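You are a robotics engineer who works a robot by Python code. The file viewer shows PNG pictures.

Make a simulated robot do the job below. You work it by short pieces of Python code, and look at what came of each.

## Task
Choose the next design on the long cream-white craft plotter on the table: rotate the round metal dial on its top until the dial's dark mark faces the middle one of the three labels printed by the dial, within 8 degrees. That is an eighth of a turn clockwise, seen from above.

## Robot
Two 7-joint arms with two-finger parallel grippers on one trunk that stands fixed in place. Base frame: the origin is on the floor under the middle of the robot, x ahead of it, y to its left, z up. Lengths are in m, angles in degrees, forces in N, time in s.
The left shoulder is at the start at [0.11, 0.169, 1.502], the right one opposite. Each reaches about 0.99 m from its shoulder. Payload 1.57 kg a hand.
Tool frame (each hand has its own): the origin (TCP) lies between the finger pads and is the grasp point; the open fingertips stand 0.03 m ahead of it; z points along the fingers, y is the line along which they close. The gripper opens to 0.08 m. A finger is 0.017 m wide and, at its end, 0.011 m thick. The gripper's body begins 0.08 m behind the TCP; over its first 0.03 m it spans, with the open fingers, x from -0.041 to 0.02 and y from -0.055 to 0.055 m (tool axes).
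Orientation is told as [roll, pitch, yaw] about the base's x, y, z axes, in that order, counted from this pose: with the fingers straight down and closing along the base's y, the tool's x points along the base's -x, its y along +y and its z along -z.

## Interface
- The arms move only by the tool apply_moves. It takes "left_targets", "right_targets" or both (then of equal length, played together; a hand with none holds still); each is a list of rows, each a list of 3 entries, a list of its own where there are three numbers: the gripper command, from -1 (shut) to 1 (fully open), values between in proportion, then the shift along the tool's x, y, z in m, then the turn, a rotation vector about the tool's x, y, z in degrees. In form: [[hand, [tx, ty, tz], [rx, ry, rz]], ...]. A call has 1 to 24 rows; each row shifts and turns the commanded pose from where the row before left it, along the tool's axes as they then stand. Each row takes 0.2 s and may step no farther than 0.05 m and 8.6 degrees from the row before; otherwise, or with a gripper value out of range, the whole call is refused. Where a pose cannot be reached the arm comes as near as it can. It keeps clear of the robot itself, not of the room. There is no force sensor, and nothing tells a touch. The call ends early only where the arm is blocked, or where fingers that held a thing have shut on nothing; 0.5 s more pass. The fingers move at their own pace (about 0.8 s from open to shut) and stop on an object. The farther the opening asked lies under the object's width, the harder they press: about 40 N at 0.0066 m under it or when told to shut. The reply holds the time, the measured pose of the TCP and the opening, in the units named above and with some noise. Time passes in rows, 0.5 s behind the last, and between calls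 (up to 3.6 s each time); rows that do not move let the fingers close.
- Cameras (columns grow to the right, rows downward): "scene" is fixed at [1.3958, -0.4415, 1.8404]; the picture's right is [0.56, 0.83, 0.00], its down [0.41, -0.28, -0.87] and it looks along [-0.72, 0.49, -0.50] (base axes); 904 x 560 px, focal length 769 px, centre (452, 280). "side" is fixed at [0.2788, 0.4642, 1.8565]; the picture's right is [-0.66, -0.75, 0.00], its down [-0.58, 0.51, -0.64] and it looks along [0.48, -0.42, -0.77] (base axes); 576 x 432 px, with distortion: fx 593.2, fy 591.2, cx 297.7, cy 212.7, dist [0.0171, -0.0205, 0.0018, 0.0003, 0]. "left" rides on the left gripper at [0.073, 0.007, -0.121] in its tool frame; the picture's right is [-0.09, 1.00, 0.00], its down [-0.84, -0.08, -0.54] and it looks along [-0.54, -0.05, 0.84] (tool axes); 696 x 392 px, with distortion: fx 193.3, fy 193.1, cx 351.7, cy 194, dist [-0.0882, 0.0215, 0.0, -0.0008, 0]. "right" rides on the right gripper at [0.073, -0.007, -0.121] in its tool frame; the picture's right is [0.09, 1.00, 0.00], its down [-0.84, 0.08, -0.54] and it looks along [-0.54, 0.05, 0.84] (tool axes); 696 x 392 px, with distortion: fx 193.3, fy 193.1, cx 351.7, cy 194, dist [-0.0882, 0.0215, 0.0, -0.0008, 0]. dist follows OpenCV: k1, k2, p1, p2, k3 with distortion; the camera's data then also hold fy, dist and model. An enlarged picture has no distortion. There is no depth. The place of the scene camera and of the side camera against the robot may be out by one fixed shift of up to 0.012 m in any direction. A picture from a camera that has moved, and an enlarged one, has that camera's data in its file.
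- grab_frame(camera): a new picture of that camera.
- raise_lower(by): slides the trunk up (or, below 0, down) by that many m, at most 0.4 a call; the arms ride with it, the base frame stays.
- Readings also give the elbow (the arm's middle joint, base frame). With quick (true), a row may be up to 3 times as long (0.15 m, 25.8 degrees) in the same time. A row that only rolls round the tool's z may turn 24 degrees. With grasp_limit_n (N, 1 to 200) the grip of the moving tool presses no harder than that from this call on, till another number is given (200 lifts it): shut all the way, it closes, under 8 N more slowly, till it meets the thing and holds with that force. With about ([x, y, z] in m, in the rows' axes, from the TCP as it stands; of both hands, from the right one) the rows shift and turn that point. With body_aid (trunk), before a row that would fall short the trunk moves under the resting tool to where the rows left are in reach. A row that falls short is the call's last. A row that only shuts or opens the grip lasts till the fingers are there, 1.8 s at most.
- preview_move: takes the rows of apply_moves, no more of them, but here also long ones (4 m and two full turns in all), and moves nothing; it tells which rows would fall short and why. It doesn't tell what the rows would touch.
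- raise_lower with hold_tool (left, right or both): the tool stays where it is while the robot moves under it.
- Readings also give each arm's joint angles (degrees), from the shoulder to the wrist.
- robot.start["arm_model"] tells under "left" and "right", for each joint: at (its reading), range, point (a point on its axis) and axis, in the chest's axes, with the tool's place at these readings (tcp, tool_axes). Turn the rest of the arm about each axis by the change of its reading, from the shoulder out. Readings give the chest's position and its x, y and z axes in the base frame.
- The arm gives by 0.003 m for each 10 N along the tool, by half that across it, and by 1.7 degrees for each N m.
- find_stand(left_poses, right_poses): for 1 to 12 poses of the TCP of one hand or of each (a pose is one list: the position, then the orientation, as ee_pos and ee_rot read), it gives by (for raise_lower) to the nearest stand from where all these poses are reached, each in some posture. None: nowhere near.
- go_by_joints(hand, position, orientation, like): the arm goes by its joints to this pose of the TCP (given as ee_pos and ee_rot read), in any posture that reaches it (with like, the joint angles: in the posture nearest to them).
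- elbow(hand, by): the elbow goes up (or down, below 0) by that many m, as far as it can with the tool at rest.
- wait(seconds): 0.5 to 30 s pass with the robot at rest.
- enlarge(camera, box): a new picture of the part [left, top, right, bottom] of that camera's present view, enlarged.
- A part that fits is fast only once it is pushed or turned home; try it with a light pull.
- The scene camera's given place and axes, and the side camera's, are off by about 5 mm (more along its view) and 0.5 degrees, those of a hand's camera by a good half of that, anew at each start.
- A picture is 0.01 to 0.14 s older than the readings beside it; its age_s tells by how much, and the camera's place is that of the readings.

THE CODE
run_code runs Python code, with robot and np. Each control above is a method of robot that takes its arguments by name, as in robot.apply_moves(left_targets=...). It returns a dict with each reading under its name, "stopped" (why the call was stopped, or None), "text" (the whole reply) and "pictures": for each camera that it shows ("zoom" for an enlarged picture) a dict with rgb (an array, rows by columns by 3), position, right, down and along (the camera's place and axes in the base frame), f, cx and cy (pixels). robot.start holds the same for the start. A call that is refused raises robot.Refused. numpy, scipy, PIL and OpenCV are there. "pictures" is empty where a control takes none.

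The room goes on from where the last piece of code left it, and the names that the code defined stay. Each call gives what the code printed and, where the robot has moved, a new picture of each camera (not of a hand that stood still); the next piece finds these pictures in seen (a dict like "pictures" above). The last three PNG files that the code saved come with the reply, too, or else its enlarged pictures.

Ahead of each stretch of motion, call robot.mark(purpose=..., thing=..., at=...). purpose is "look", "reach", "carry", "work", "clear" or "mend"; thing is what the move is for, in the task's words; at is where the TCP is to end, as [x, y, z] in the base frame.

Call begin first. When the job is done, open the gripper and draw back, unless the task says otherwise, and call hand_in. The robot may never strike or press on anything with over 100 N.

Request:
begin()

```text
The code runs in /workdir/runs/start0.
t: 0.0
left_ee_pos: [0.6552, 0.1695, 1.1583]
left_ee_rot: [0.1, -0.1, 0.1]
left_width: 0.0799
left_joint angles: [52.5, 32.7, -34.3, 4.6, 8.0, -37.0, 18.7]
left_elbow: [0.4669, 0.2344, 1.4004]
right_ee_pos: [0.6553, -0.1673, 1.1864]
right_ee_rot: [0.0, 0.1, 0.0]
right_width: 0.08
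right_joint angles: [51.6, 34.5, -33.1, 4.5, 13.4, -37.6, 19.4]
right_elbow: [0.4659, -0.2325, 1.4215]
trunk travel left (down, up): [-0.815, 0.075]
chest position: [0.0038, 0.0004, 1.4157]
chest axes: [[1.0, 0.0, -0.0034], [0.0, 1.0, 0.0], [0.0034, 0.0, 1.0]]
at 0 s; pictures: scene, right, left, side
```

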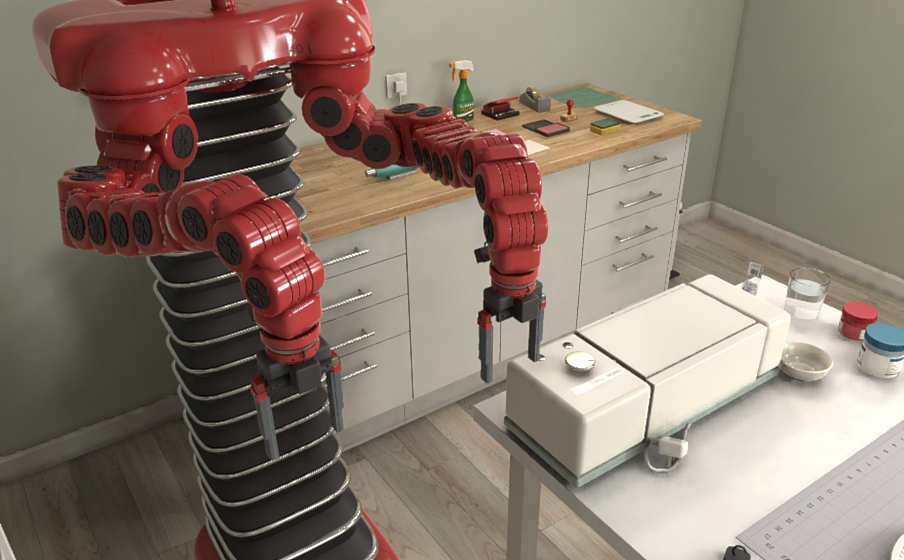

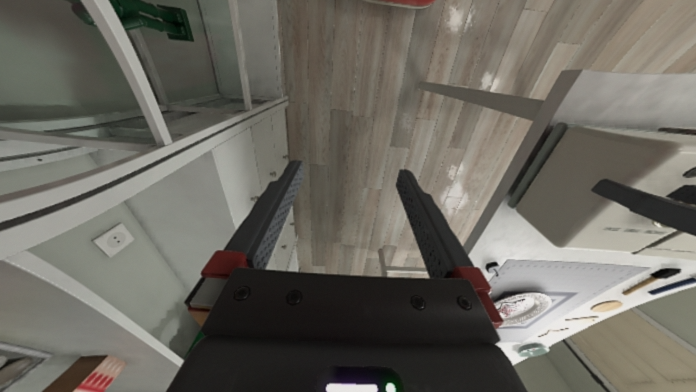

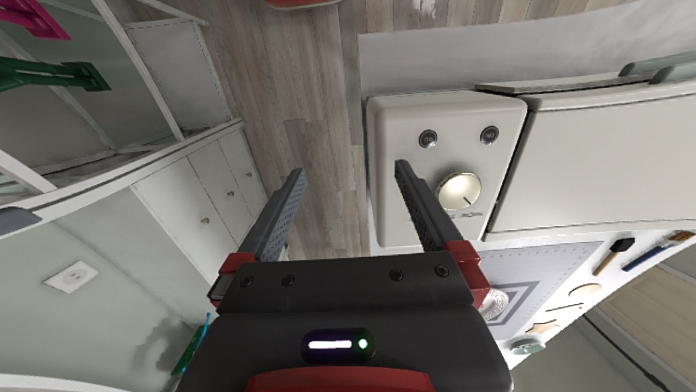

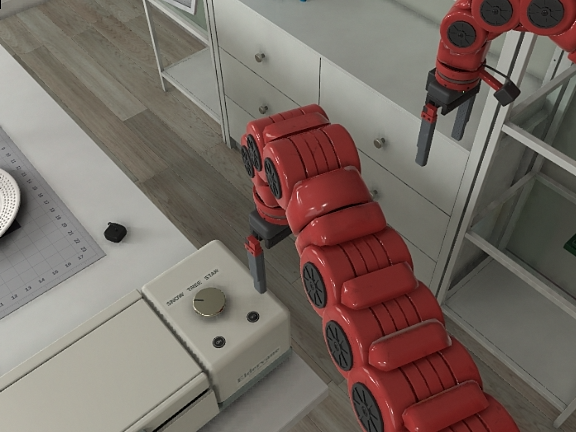

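```python
from PIL import Image
print(robot.start.keys())
for k,v in robot.start['pictures'].items():
    print(k,{a:b for a,b in v.items() if a!='rgb'})
Z={}
for cam,box in [('side',[150,250,280,360]),('scene',[540,325,640,405]),('left',[410,115,520,235])]:
    r=robot.enlarge(camera=cam,box=box)
    z=r['pictures']['zoom'];Z[cam]=z
    print(cam,z['rgb'].shape,{a:b for a,b in z.items() if a!='rgb'})
    Image.fromarray(z['rgb']).save(f'z_{cam}.png')
print(robot.start['arm_model'])
```

```text
dict_keys(['stopped', 'text', 't', 'left_ee_pos', 'left_ee_rot', 'left_width', 'left_joint angles', 'left_elbow', 'right_ee_pos', 'right_ee_rot', 'right_width', 'right_joint angles', 'right_elbow', 'trunk travel left (down, up)', 'chest position', 'chest axes', 'pictures', 'arm_model'])
scene {'position': array([ 1.3958, -0.4415,  1.8404]), 'right': array([0.5629, 0.8265, 0.    ]), 'down': array([ 0.413 , -0.2813, -0.8662]), 'along': array([-0.7159,  0.4876, -0.4997]), 'f': 769.3, 'cx': 452.0, 'cy': 280.0, 'age_s': 0.037}
right {'position': array([ 0.5822, -0.177 ,  1.309 ]), 'right': array([-0.093 ,  0.9956,  0.0014]), 'down': array([0.8369, 0.0774, 0.5419]), 'along': array([ 0.5394,  0.0515, -0.8404]), 'f': 193.3, 'cx': 351.7, 'cy': 194.0, 'fy': 193.1, 'dist': array([-0.0882,  0.0215,  0.    , -0.0008,  0.    ]), 'model': 'radial', 'age_s': 0.042}
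left {'position': array([0.5815, 0.176 , 1.2812]), 'right': array([ 9.270e-02,  9.957e-01, -8.000e-04]), 'down': array([ 0.838 , -0.0776,  0.5402]), 'along': array([ 0.5377, -0.0507, -0.8416]), 'f': 193.3, 'cx': 351.7, 'cy': 194.0, 'fy': 193.1, 'dist': array([-0.0882,  0.0215,  0.    , -0.0008,  0.    ]), 'model': 'radial', 'age_s': 0.036}
side {'position': array([0.2788, 0.4642, 1.8565]), 'right': array([-0.6576, -0.7534,  0.    ]), 'down': array([-0.5788,  0.5052, -0.64  ]), 'along': array([ 0.4822, -0.4209, -0.7683]), 'f': 593.2, 'cx': 297.7, 'cy': 212.7, 'fy': 591.2, 'dist': array([ 0.0171, -0.0205,  0.0018,  0.0003,  0.    ]), 'model': 'radial', 'age_s': 0.048}
side (435, 576, 3) {'position': array([0.2788, 0.4642, 1.8565]), 'right': array([-0.6576, -0.7534,  0.    ]), 'down': array([-0.5788,  0.5052, -0.64  ]), 'along': array([ 0.4822, -0.4209, -0.7683]), 'f': 2344.2, 'cx': 614.3, 'cy': -147.5, 'age_s': 0.048}
scene (560, 904, 3) {'position': array([ 1.3958, -0.4415,  1.8404]), 'right': array([0.5629, 0.8265, 0.    ]), 'down': array([ 0.413 , -0.2813, -0.8662]), 'along': array([-0.7159,  0.4876, -0.4997]), 'f': 5385.1, 'cx': -514.0, 'cy': -315.0, 'age_s': 0.037}
left (390, 696, 3) {'position': array([0.5815, 0.176 , 1.2812]), 'right': array([ 9.270e-02,  9.957e-01, -8.000e-04]), 'down': array([ 0.838 , -0.0776,  0.5402]), 'along': array([ 0.5377, -0.0507, -0.8416]), 'f': 583.5, 'cx': -14.9, 'cy': 256.9, 'age_s': 0.036}
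{'left': {'at': [52.48, 32.67, -34.26, 4.57, 7.96, -36.97, 18.73], 'range': [[-141.0, 141.0], [-24.0, 37.0], [-36.0, 36.0], [-17.0, 37.0], [-164.0, 164.0], [-39.0, 39.0], [-172.0, 172.0]], 'point': [[0.105, 0.1694, 0.0859], [0.1563, 0.2355, -0.0714], [0.2454, 0.2984, -0.0564], [0.4613, 0.2318, -0.0169], [0.5121, 0.2146, 0.0039], [0.6459, 0.1693, -0.0377], [0.6462, 0.1693, -0.0977]], 'axis': [[-0.0034, 0.0, 1.0], [2.3795, -1.827, 0.008], [-0.1765, -0.2213, 1.9799], [-1.0807, -3.8156, -0.5228], [-0.8826, 0.2996, -0.3622], [-0.9625, -2.8414, -0.005], [-0.0059, 0.0002, 1.0]], 'slides': [False, False, False, False, False, False, False], 'tcp': [0.6471, 0.1693, -0.2527], 'tool_axes': [[-1.0, -0.0002, -0.0059], [-0.0002, 1.0, -0.0002], [0.0059, -0.0002, -1.0]]}, 'right': {'at': [51.64, 34.5, -33.14, 4.52, 13.42, -37.62, 19.36], 'range': [[-141.0, 141.0], [-24.0, 37.0], [-36.0, 36.0], [-17.0, 37.0], [-164.0, 164.0], [-39.0, 39.0], [-172.0, 172.0]], 'point': [[0.105, -0.1694, 0.0859], [0.1591, -0.2371, -0.067], [0.2475, -0.2982, -0.042], [0.4623, -0.2337, 0.0065], [0.5122, -0.2161, 0.0292], [0.6455, -0.1693, -0.0091], [0.6459, -0.1692, -0.0691]], 'axis': [[0.0034, 0.0, -1.0], [-2.3523, -1.8619, -0.0079], [0.2966, -0.3664, -1.9436], [0.9454, -3.7906, 0.8589], [0.867, 0.3054, 0.3937], [0.9951, -2.8302, 0.0043], [0.0058, 0.0005, -1.0]], 'slides': [False, False, False, False, False, False, False], 'tcp': [0.6468, -0.1692, -0.2241], 'tool_axes': [[-1.0, -0.0002, -0.0058], [-0.0002, 1.0, 0.0005], [0.0058, 0.0005, -1.0]]}}
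at 0 s; pictures: z_side.png, z_scene.png, z_left.png
```

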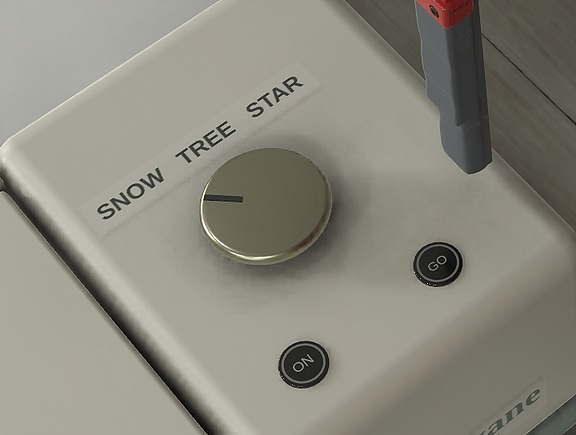

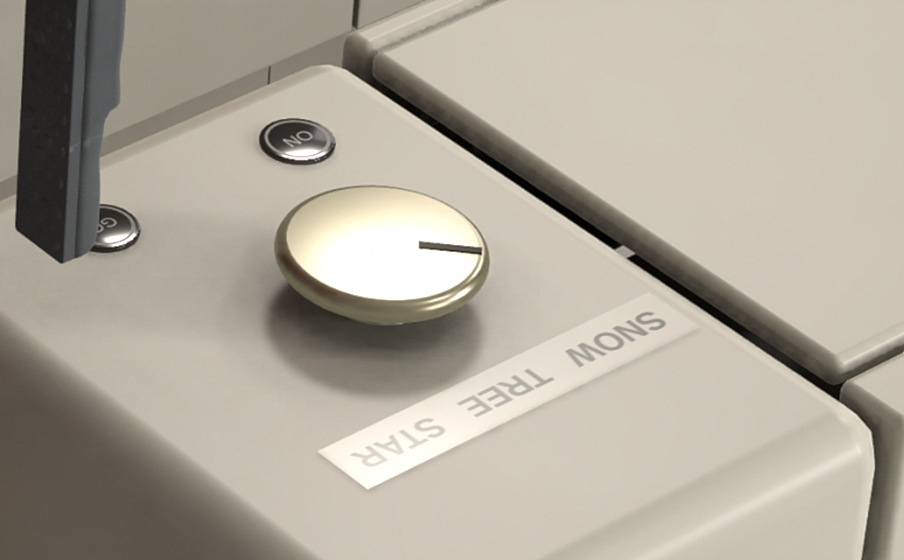

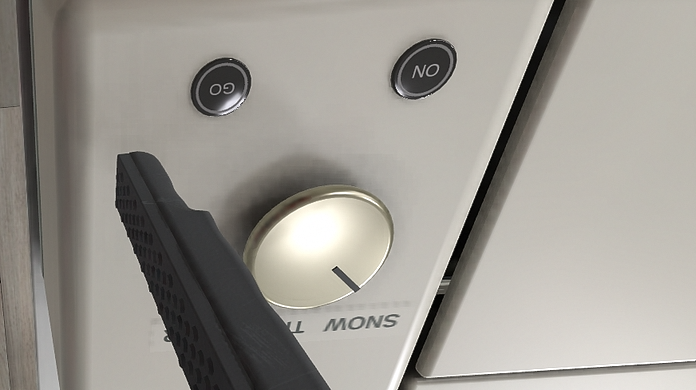

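```python
def ray(c,p):
    d=c['along']+c['right']*(p[0]-c['cx'])/c['f']+c['down']*(p[1]-c['cy'])/c.get('fy',c['f'])
    return np.array(c['position']),d/np.linalg.norm(d)
def tri(obs):
    A=np.zeros((3,3));b=np.zeros(3);R=[]
    for c,p in obs:
        o,d=ray(c,p);M=np.eye(3)-np.outer(d,d);A+=M;b+=M@o;R.append((o,M))
    x=np.linalg.solve(A,b)
    return x,[round(float(np.linalg.norm(M@(x-o))),4) for o,M in R]
def onz(c,p,z):
    o,d=ray(c,p);return o+d*(z-o[2])/d[2]
def proj(c,x):
    v=np.array(x)-c['position'];return np.array([c['cx']+c['f']*(v@c['right'])/(v@c['along']),c['cy']+c['f']*(v@c['down'])/(v@c['along'])])
np.set_printoptions(precision=4,suppress=True)
P={'in':dict(side=(243,199),scene=(419,244.5),left=(334,268)),
'out':dict(side=(204,198),scene=(482,251),left=(358,290)),
'ON':dict(side=(303,363),scene=(297,138),left=(424,69)),
'GO':dict(side=(438,263),left=(221,87),scene=(104,224)),
'SNOW':dict(side=(130,194),scene=(616,340),left=(361,323)),
'TREE':dict(side=(205,143),scene=(505,393)),
'STAR':dict(side=(275,97),scene=(398,444))}
for k,v in P.items():
    print(k,*tri([(Z[c],p) for c,p in v.items()]))
    import itertools
    for a,b in itertools.combinations(v,2):
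        print('   ',a,b,*tri([(Z[a],v[a]),(Z[b],v[b])]))
```

```text
in [0.6995 0.2779 1.1288] [0.0049, 0.0062, 0.0052]
    side scene [0.7025 0.2769 1.1321] [0.0045, 0.0045]
    side left [0.6955 0.2745 1.1314] [0.0036, 0.0036]
    scene left [0.6989 0.2832 1.1244] [0.0041, 0.0041]
out [0.7093 0.288  1.1285] [0.0048, 0.0061, 0.0051]
    side scene [0.7121 0.2871 1.1319] [0.0044, 0.0044]
    side left [0.7056 0.2847 1.1305] [0.0036, 0.0036]
    scene left [0.7088 0.2933 1.1243] [0.004, 0.004]
ON [0.6401 0.2959 1.1168] [0.0035, 0.0061, 0.0041]
    side scene [0.6422 0.2961 1.1189] [0.0043, 0.0043]
    side left [0.6374 0.2927 1.1184] [0.0018, 0.0018]
    scene left [0.6392 0.3012 1.1122] [0.0041, 0.0041]
GO [0.6398 0.2376 1.1175] [0.0047, 0.0038, 0.0059]
    side left [0.6347 0.235  1.1251] [0.0014, 0.0014]
    side scene [0.6425 0.2367 1.1188] [0.0047, 0.0047]
    left scene [0.639  0.2425 1.1125] [0.0033, 0.0033]
SNOW [0.7372 0.3039 1.1138] [0.0049, 0.0063, 0.0055]
    side scene [0.7399 0.3029 1.1176] [0.0044, 0.0044]
    side left [0.7338 0.3006 1.115 ] [0.0038, 0.0038]
    scene left [0.7366 0.3092 1.1097] [0.0044, 0.0044]
TREE [0.7399 0.2696 1.1176] [0.0043, 0.0043]
    side scene [0.7399 0.2696 1.1176] [0.0043, 0.0043]
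STAR [0.7397 0.238  1.1174] [0.0045, 0.0045]
    side scene [0.7397 0.238  1.1174] [0.0045, 0.0045]
at 0 s; pictures: none, as the robot has not moved
```

```python
import cv2
from scipy.spatial.transform import Rotation as Rot
R0=np.array([[-1,0,0],[0,1,0],[0,0,-1.]])
def Rof(rpy): return Rot.from_euler('xyz',rpy,degrees=True).as_matrix()@R0
S=robot.start
def fingerpts(pos,rot,w):
    R=Rof(rot);out=[]
    for s in (1,-1):
        out.append([np.array(pos)+R@np.array([x,s*y,0.03]) for x,y in [(-.0085,w/2),(.0085,w/2),(.0085,w/2+.011),(-.0085,w/2+.011)]])
    return out
F=fingerpts(S['left_ee_pos'],S['left_ee_rot'],S['left_width'])
Z2={}
for cam,box in [('side',[220,235,300,305]),('scene',[465,325,565,395]),('left',[270,140,440,235])]:
    z=robot.enlarge(camera=cam,box=box)['pictures']['zoom'];Z2[cam]=z
    im=z['rgb'].copy()
    for f in F:
        pts=np.array([proj(z,p) for p in f]);print(cam,pts.round(1).tolist())
        cv2.polylines(im,[pts.round().astype(np.int32)],True,(0,255,0),1)
    Image.fromarray(im).save(f'f_{cam}.png')
```

```text
side [[257.4, 355.8], [303.7, 403.5], [266.2, 430.8], [220.0, 382.6]]
side [[517.1, 169.3], [564.0, 213.4], [598.2, 188.4], [551.3, 144.8]]
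scene [[595.4, 314.6], [540.1, 272.3], [583.5, 253.7], [639.0, 295.7]]
scene [[266.8, 457.7], [213.0, 412.5], [166.3, 432.5], [219.8, 478.1]]
left [[519.2, 148.0], [522.0, 75.8], [575.1, 71.2], [569.4, 143.8]]
left [[164.1, 177.3], [147.4, 108.5], [97.3, 112.9], [116.6, 181.2]]
at 0 s; pictures: f_side.png, f_scene.png, f_left.png
```

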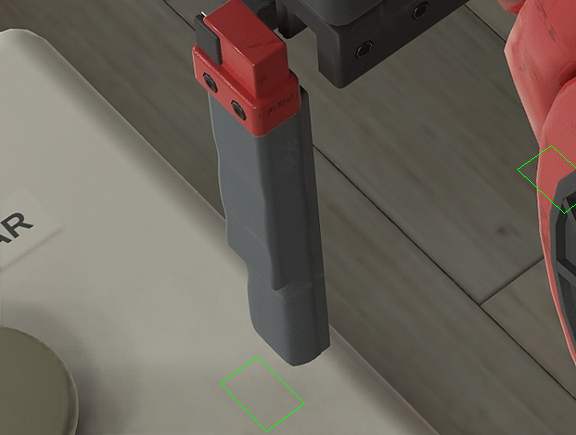

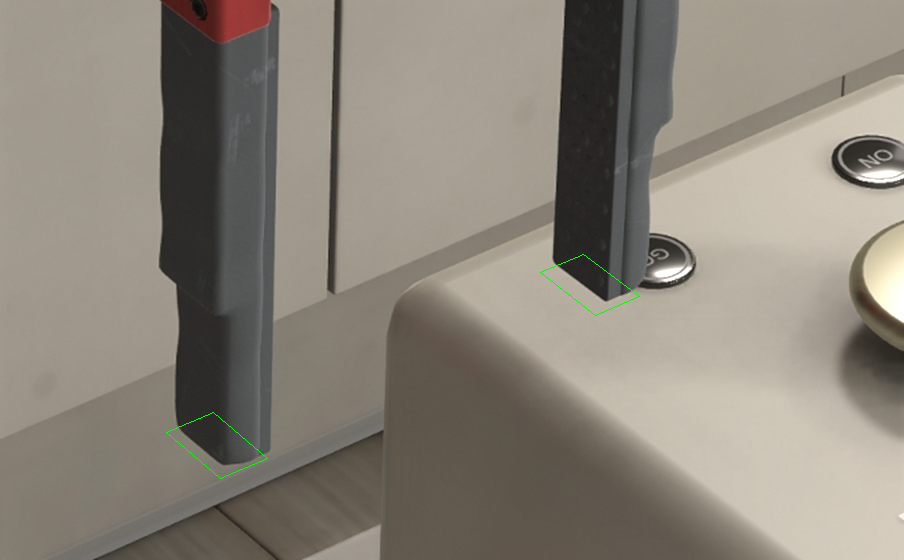

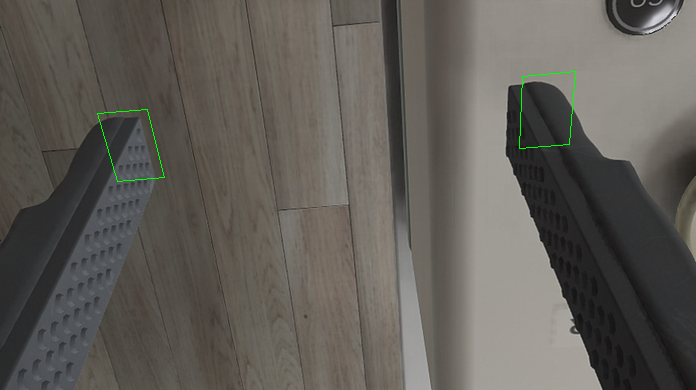

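```python
def shift_for(z,pt,off):
    d=(pt-z['position'])@z['along']
    return -(z['right']*off[0]+z['down']*off[1])*d/z['f']
fp=(F[0][0]+F[0][1])/2
SH={'side':shift_for(Z2['side'],fp,(27,-59)),'scene':shift_for(Z2['scene'],fp,(12,-13)),'left':shift_for(Z2['left'],fp,(-12,9))}
print(SH)
def cor(z,cam):
    z=dict(z);z['position']=z['position']+SH[cam];return z
ZC={c:cor(Z[c],c) for c in Z}
for k,v in P.items():
    print(k,*tri([(ZC[c],p) for c,p in v.items()]))
    for a,b in itertools.combinations(v,2):
        print('   ',a,b,*tri([(ZC[a],v[a]),(ZC[b],v[b])]))
Z3={}
for cam,box in [('side',[175,275,245,330]),('scene',[550,340,610,385]),('left',[425,160,495,220])]:
    z=robot.enlarge(camera=cam,box=box)['pictures']['zoom'];Z3[cam]=z
    print(z['f'])
    Image.fromarray(z['rgb']).resize((z['rgb'].shape[1]*2,z['rgb'].shape[0]*2),Image.LANCZOS).save(f'g_{cam}.png')
```

```text
{'side': array([-0.0038,  0.0116, -0.0087]), 'scene': array([-0.0003, -0.0027, -0.0022]), 'left': array([-0.0014,  0.0027, -0.001 ])}
in [0.697  0.2845 1.1214] [0.0004, 0.0018, 0.0018]
    side scene [0.6966 0.2855 1.1223] [0.0007, 0.0007]
    side left [0.6982 0.2841 1.1188] [0.0001, 0.0001]
    scene left [0.6972 0.2842 1.1218] [0.0018, 0.0018]
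out [0.7068 0.2947 1.1213] [0.0005, 0.0018, 0.0018]
    side scene [0.7062 0.2957 1.1221] [0.0007, 0.0007]
    side left [0.708  0.2943 1.1187] [0.0002, 0.0002]
    scene left [0.707  0.2943 1.1218] [0.0017, 0.0017]
ON [0.6369 0.3034 1.1084] [0.0008, 0.0018, 0.002]
    side scene [0.6361 0.3045 1.1093] [0.0004, 0.0004]
    side left [0.6381 0.3033 1.1051] [0.0002, 0.0002]
    scene left [0.6374 0.3022 1.1096] [0.0017, 0.0017]
GO [0.6369 0.2441 1.1086] [0.0005, 0.001, 0.0011]
    side left [0.6374 0.2436 1.1067] [0.0002, 0.0002]
    side scene [0.6366 0.2447 1.1089] [0.0006, 0.0006]
    left scene [0.6373 0.2438 1.1091] [0.001, 0.001]
SNOW [0.7347 0.3106 1.1067] [0.0005, 0.0021, 0.0021]
    side scene [0.7341 0.3117 1.1077] [0.0009, 0.0009]
    side left [0.7362 0.3102 1.1037] [0.0002, 0.0002]
    scene left [0.735  0.3102 1.1072] [0.0021, 0.0021]
TREE [0.7342 0.2781 1.1075] [0.0006, 0.0006]
    side scene [0.7342 0.2781 1.1075] [0.0006, 0.0006]
STAR [0.7341 0.2464 1.1072] [0.0007, 0.0007]
    side scene [0.7341 0.2464 1.1072] [0.0007, 0.0007]
4688.5
9573.4
1192.6
at 0 s; pictures: g_side.png, g_scene.png, g_left.png
```

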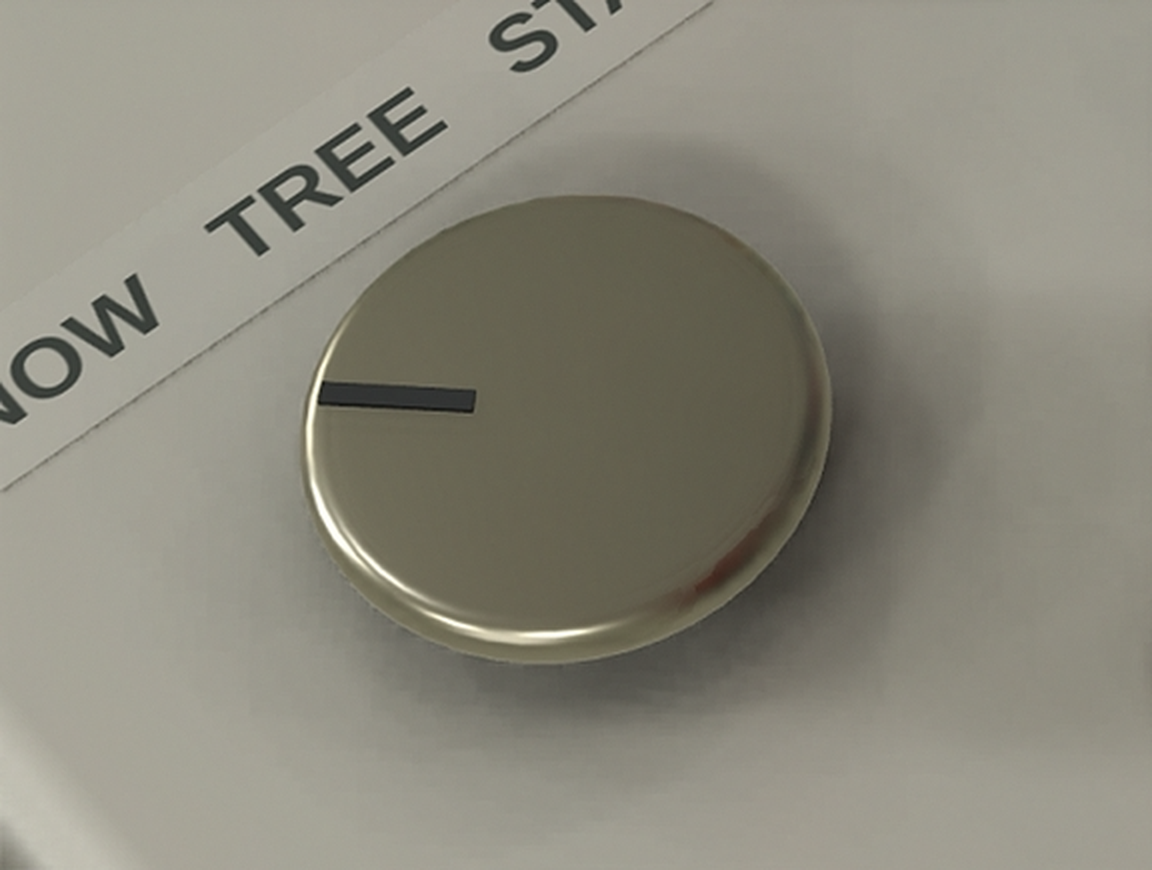

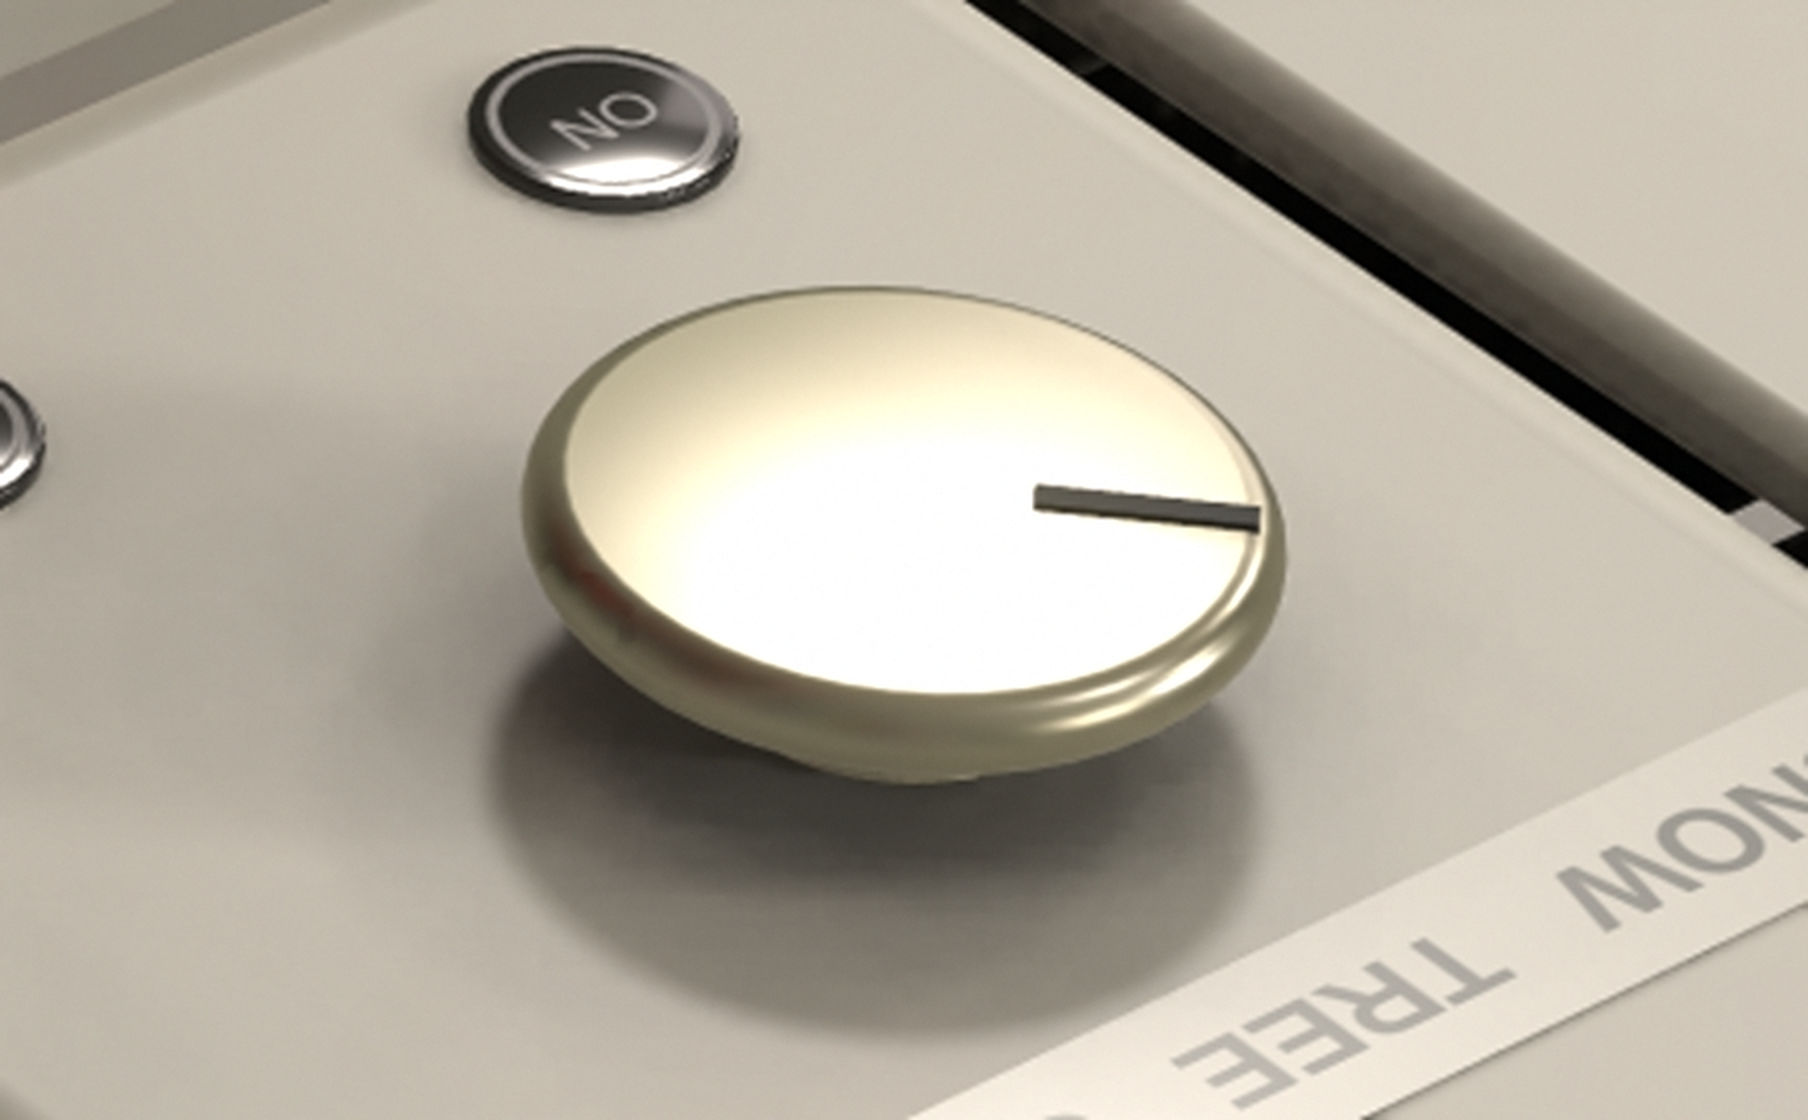

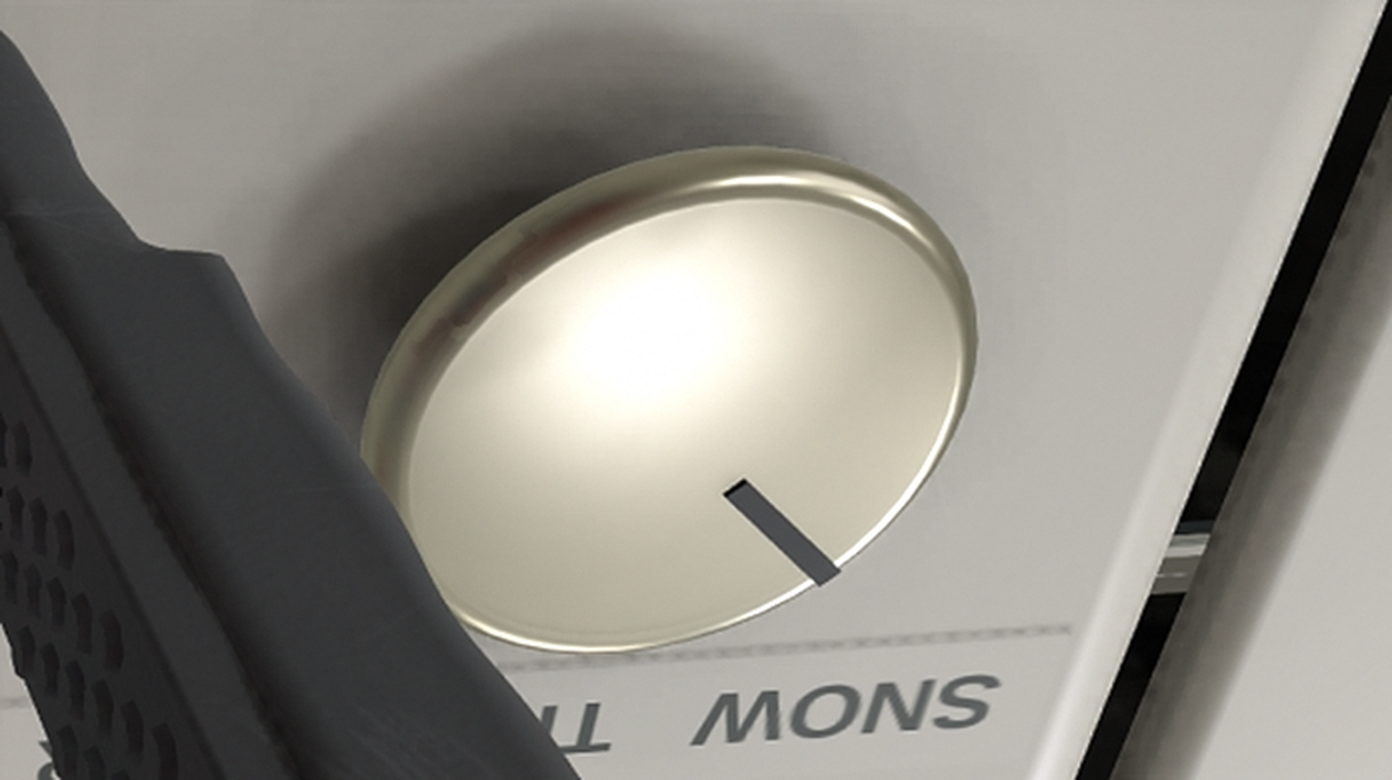

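```python
rim={'side':[(590,195),(700,216),(780,279),(831,410),(800,522),(700,618),(545,664),(420,634),(335,555),(301,430),(335,328),(450,228)],
'scene':[(522,497),(560,400),(700,309),(870,286),(1080,332),(1220,431),(1287,565),(1240,675),(1100,752),(700,722),(570,624)],
'left':[(745,146),(880,176),(960,255),(977,335),(940,460),(760,615),(600,653),(480,632),(363,440),(420,305),(560,192)]}
def circ(pts):
    pts=np.array(pts)[:,:2];A=np.c_[2*pts,np.ones(len(pts))];s=np.linalg.lstsq(A,(pts**2).sum(1),rcond=None)[0]
    r=np.sqrt(s[2]+s[0]**2+s[1]**2);return s[:2],r,np.std(np.linalg.norm(pts-s[:2],axis=1))
for zz in (1.116,1.118,1.120):
    for c in rim:
        print(zz,c,circ([onz(cor(Z3[c],c),np.array(p)/2,zz) for p in rim[c]]))
mk={'side':[(475,401),(320,393)],'scene':[(1035,497),(1260,520)],'left':[(735,488),(830,578)]}
for c in mk:
    a,b=[onz(cor(Z3[c],c),np.array(p)/2,1.1213) for p in mk[c]];print(c,a,b,np.degrees(np.arctan2(*(b-a)[[1,0]])))
# label strip edge
for c,pp in {'side':[(3,490),(712,3)],'scene':[(910,1118),(1806,688)],'left':[(520,668),(1070,628)]}.items():
    a,b=[onz(cor(Z3[c],c),np.array(p)/2,1.107) for p in pp];print(c,a,b,np.degrees(np.arctan2(*(b-a)[[1,0]])))
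for y0 in (0,22.5,45):
    print(y0,robot.find_stand(left_poses=[[.691,.278,1.165,0,0,y0],[.691,.278,1.141,0,0,y0],[.691,.278,1.141,0,0,y0-45]])['text'])
```

```text
1.116 side (array([0.6922, 0.2787]), np.float64(0.02411500308564377), np.float64(0.0002815827211537808))
1.116 scene (array([0.6882, 0.2834]), np.float64(0.025110220874046747), np.float64(0.000805812299226504))
1.116 left (array([0.6927, 0.2786]), np.float64(0.024190253977164563), np.float64(0.00037297932088142024))
1.118 side (array([0.6911, 0.2792]), np.float64(0.02404909668315754), np.float64(0.0002808131544202784))
1.118 scene (array([0.6902, 0.2814]), np.float64(0.0250406825507342), np.float64(0.0008035807443363835))
1.118 left (array([0.6913, 0.2773]), np.float64(0.023895520547528255), np.float64(0.0003684349504698989))
1.12 side (array([0.69  , 0.2798]), np.float64(0.023983190280676202), np.float64(0.0002800435876867725))
1.12 scene (array([0.6922, 0.2793]), np.float64(0.024971144227438357), np.float64(0.0008013491894463579))
1.12 left (array([0.69  , 0.2761]), np.float64(0.023600787117928228), np.float64(0.0003638905800583407))
side [0.6966 0.2849 1.1213] [0.7064 0.2949 1.1213] 45.482662131938895
scene [0.696  0.2871 1.1213] [0.7059 0.2972 1.1213] 45.651718656290846
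left [0.6965 0.2826 1.1213] [0.7063 0.2924 1.1213] 44.894938807682955
side [0.7254 0.3189 1.107 ] [0.7259 0.2389 1.107 ] -89.6533545093984
scene [0.726  0.2506 1.107 ] [0.7251 0.3281 1.107 ] 90.67346227412784
left [0.7256 0.2769 1.107 ] [0.7255 0.3257 1.107 ] 90.11220047533504
0 by: 0.0
22.5 by: 0.0
45 by: 0.0
at 0 s; pictures: scene, side
```

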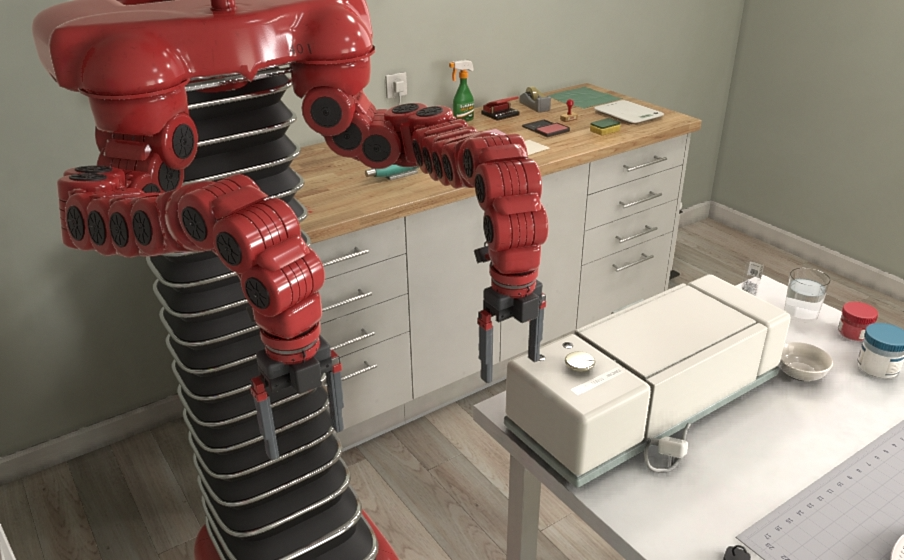

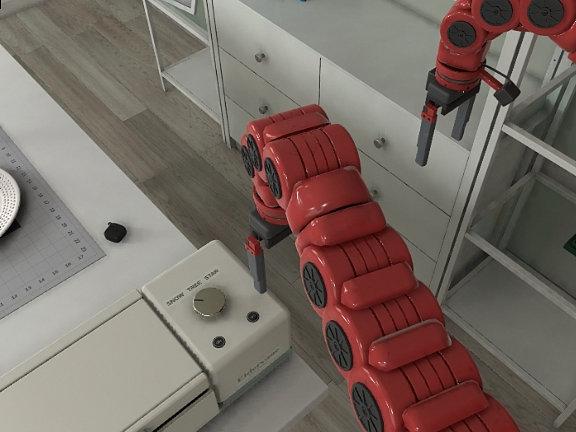

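```python
def rows_from(pos,R,way):
    rows=[];pos=np.array(pos,float)
    for g,p,rpy in way:
        Rn=Rof(rpy)
        rows.append([float(g),(R.T@(np.array(p)-pos)).tolist(),Rot.from_matrix(R.T@Rn).as_rotvec(degrees=True).tolist()])
        pos=np.array(p,float);R=Rn
    return rows
p0=np.array(S['left_ee_pos']);C=np.array([.691,.2785])
hov=np.array([*C,1.166])
way=[]
for s in (0.08,0.26,0.5,0.74,0.92,1):
    p=p0+(hov-p0)*s;p[2]+=0.012*np.sin(np.pi*s)**0.7 if s<1 else 0
    way.append((1-0.25*s,p,[0,0,22.5*s]))
full=way+[(0.75,[*C,1.141],[0,0,22.5])]+[(0.75,[*C,1.141],[0,0,22.5-7.5*i]) for i in range(1,7)]+[(0.75,[*C,1.141+.03*i],[0,0,-22.5]) for i in range(1,4)]
print(robot.preview_move(left_targets=rows_from(p0,Rof(S['left_ee_rot']),full))['text'])
```

```text
every row is in reach
at 0 s; pictures: scene, side
```

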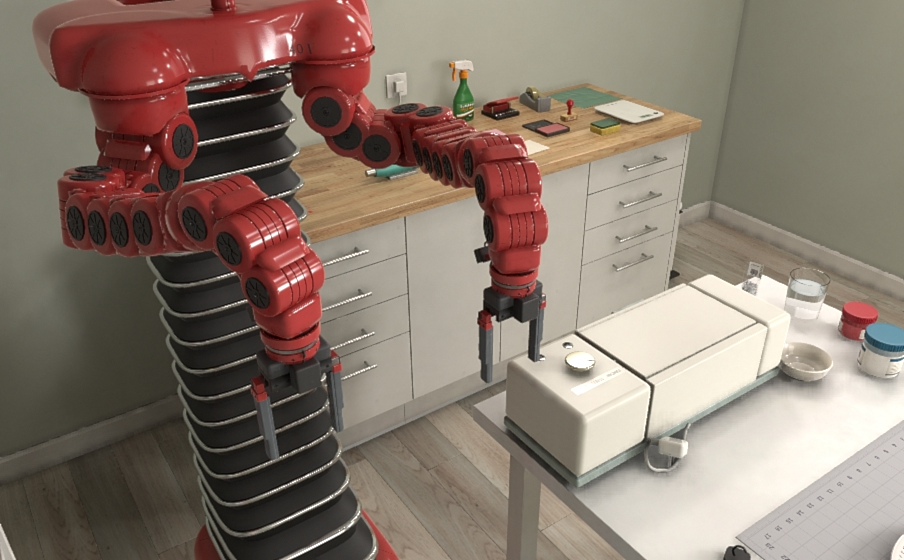

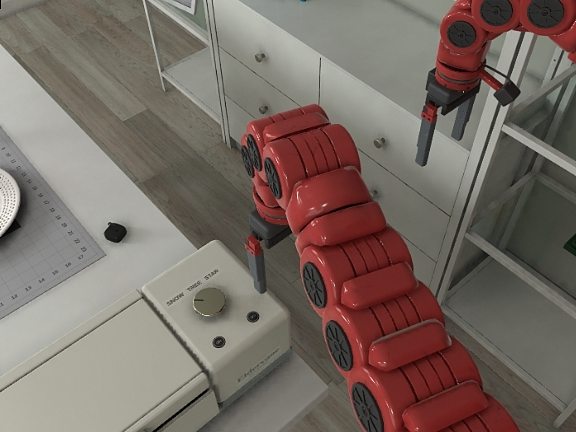

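```python
robot.mark(purpose='reach',thing='round metal dial',at=[*C,1.141])
r=robot.apply_moves(left_targets=rows_from(p0,Rof(S['left_ee_rot']),way))
print(r['text'])
F=fingerpts(r['left_ee_pos'],r['left_ee_rot'],r['left_width'])
Z4={}
for cam,box in [('side',[150,250,280,360]),('scene',[530,320,630,400]),('left',[270,85,440,225])]:
    z=robot.enlarge(camera=cam,box=box)['pictures']['zoom'];Z4[cam]=z
    im=cv2.resize(z['rgb'],None,fx=2,fy=2,interpolation=cv2.INTER_CUBIC)
    zc=cor(z,cam)
    for f in F:
        pts=np.array([proj(zc,p) for p in f])*2;print(cam,pts.round(1).tolist())
        cv2.polylines(im,[pts.round().astype(np.int32)],True,(0,255,0),1)
    pts=np.array([proj(zc,[C[0]+.024*np.cos(a),C[1]+.024*np.sin(a),1.118]) for a in np.linspace(0,6.283,50)])*2
    cv2.polylines(im,[pts.round().astype(np.int32)],True,(255,0,0),1)
    Image.fromarray(im).save(f'h_{cam}.png')
```

```text
t: 1.9
left_ee_pos: [0.6903, 0.2782, 1.1668]
left_ee_rot: [0.1, 0.2, 22.3]
left_width: 0.0702
left_joint angles: [43.0, 33.9, -21.4, 2.1, 8.3, -35.7, 23.9]
left_elbow: [0.4912, 0.2862, 1.4187]
right_ee_pos: [0.6552, -0.1674, 1.1864]
right_ee_rot: [0.0, 0.1, 0.0]
right_width: 0.08
right_joint angles: [51.6, 34.5, -33.1, 4.5, 13.4, -37.6, 19.3]
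right_elbow: [0.4659, -0.2325, 1.4215]
left joints allow a turn about the tool's z of: [190.0, -150.0]
trunk travel left (down, up): [-0.815, 0.075]
chest position: [0.0039, 0.0006, 1.4157]
chest axes: [[1.0, 0.0, -0.0034], [0.0, 1.0, -0.0001], [0.0034, 0.0001, 1.0]]
side [[377.0, 491.0], [460.1, 529.5], [425.2, 580.2], [341.6, 541.0]]
side [[590.0, 188.9], [670.5, 223.8], [701.6, 178.6], [621.6, 144.1]]
scene [[1096.3, 322.7], [959.9, 275.7], [1000.5, 230.5], [1136.4, 276.9]]
scene [[828.1, 629.2], [687.6, 578.1], [642.8, 627.8], [783.9, 679.6]]
left [[875.7, 511.2], [877.1, 414.4], [948.2, 408.2], [943.0, 505.7]]
left [[455.9, 546.2], [433.8, 453.2], [365.9, 459.2], [391.6, 551.5]]
at 2 s; pictures: scene, left, side, h_side.png, h_scene.png, h_left.png
```

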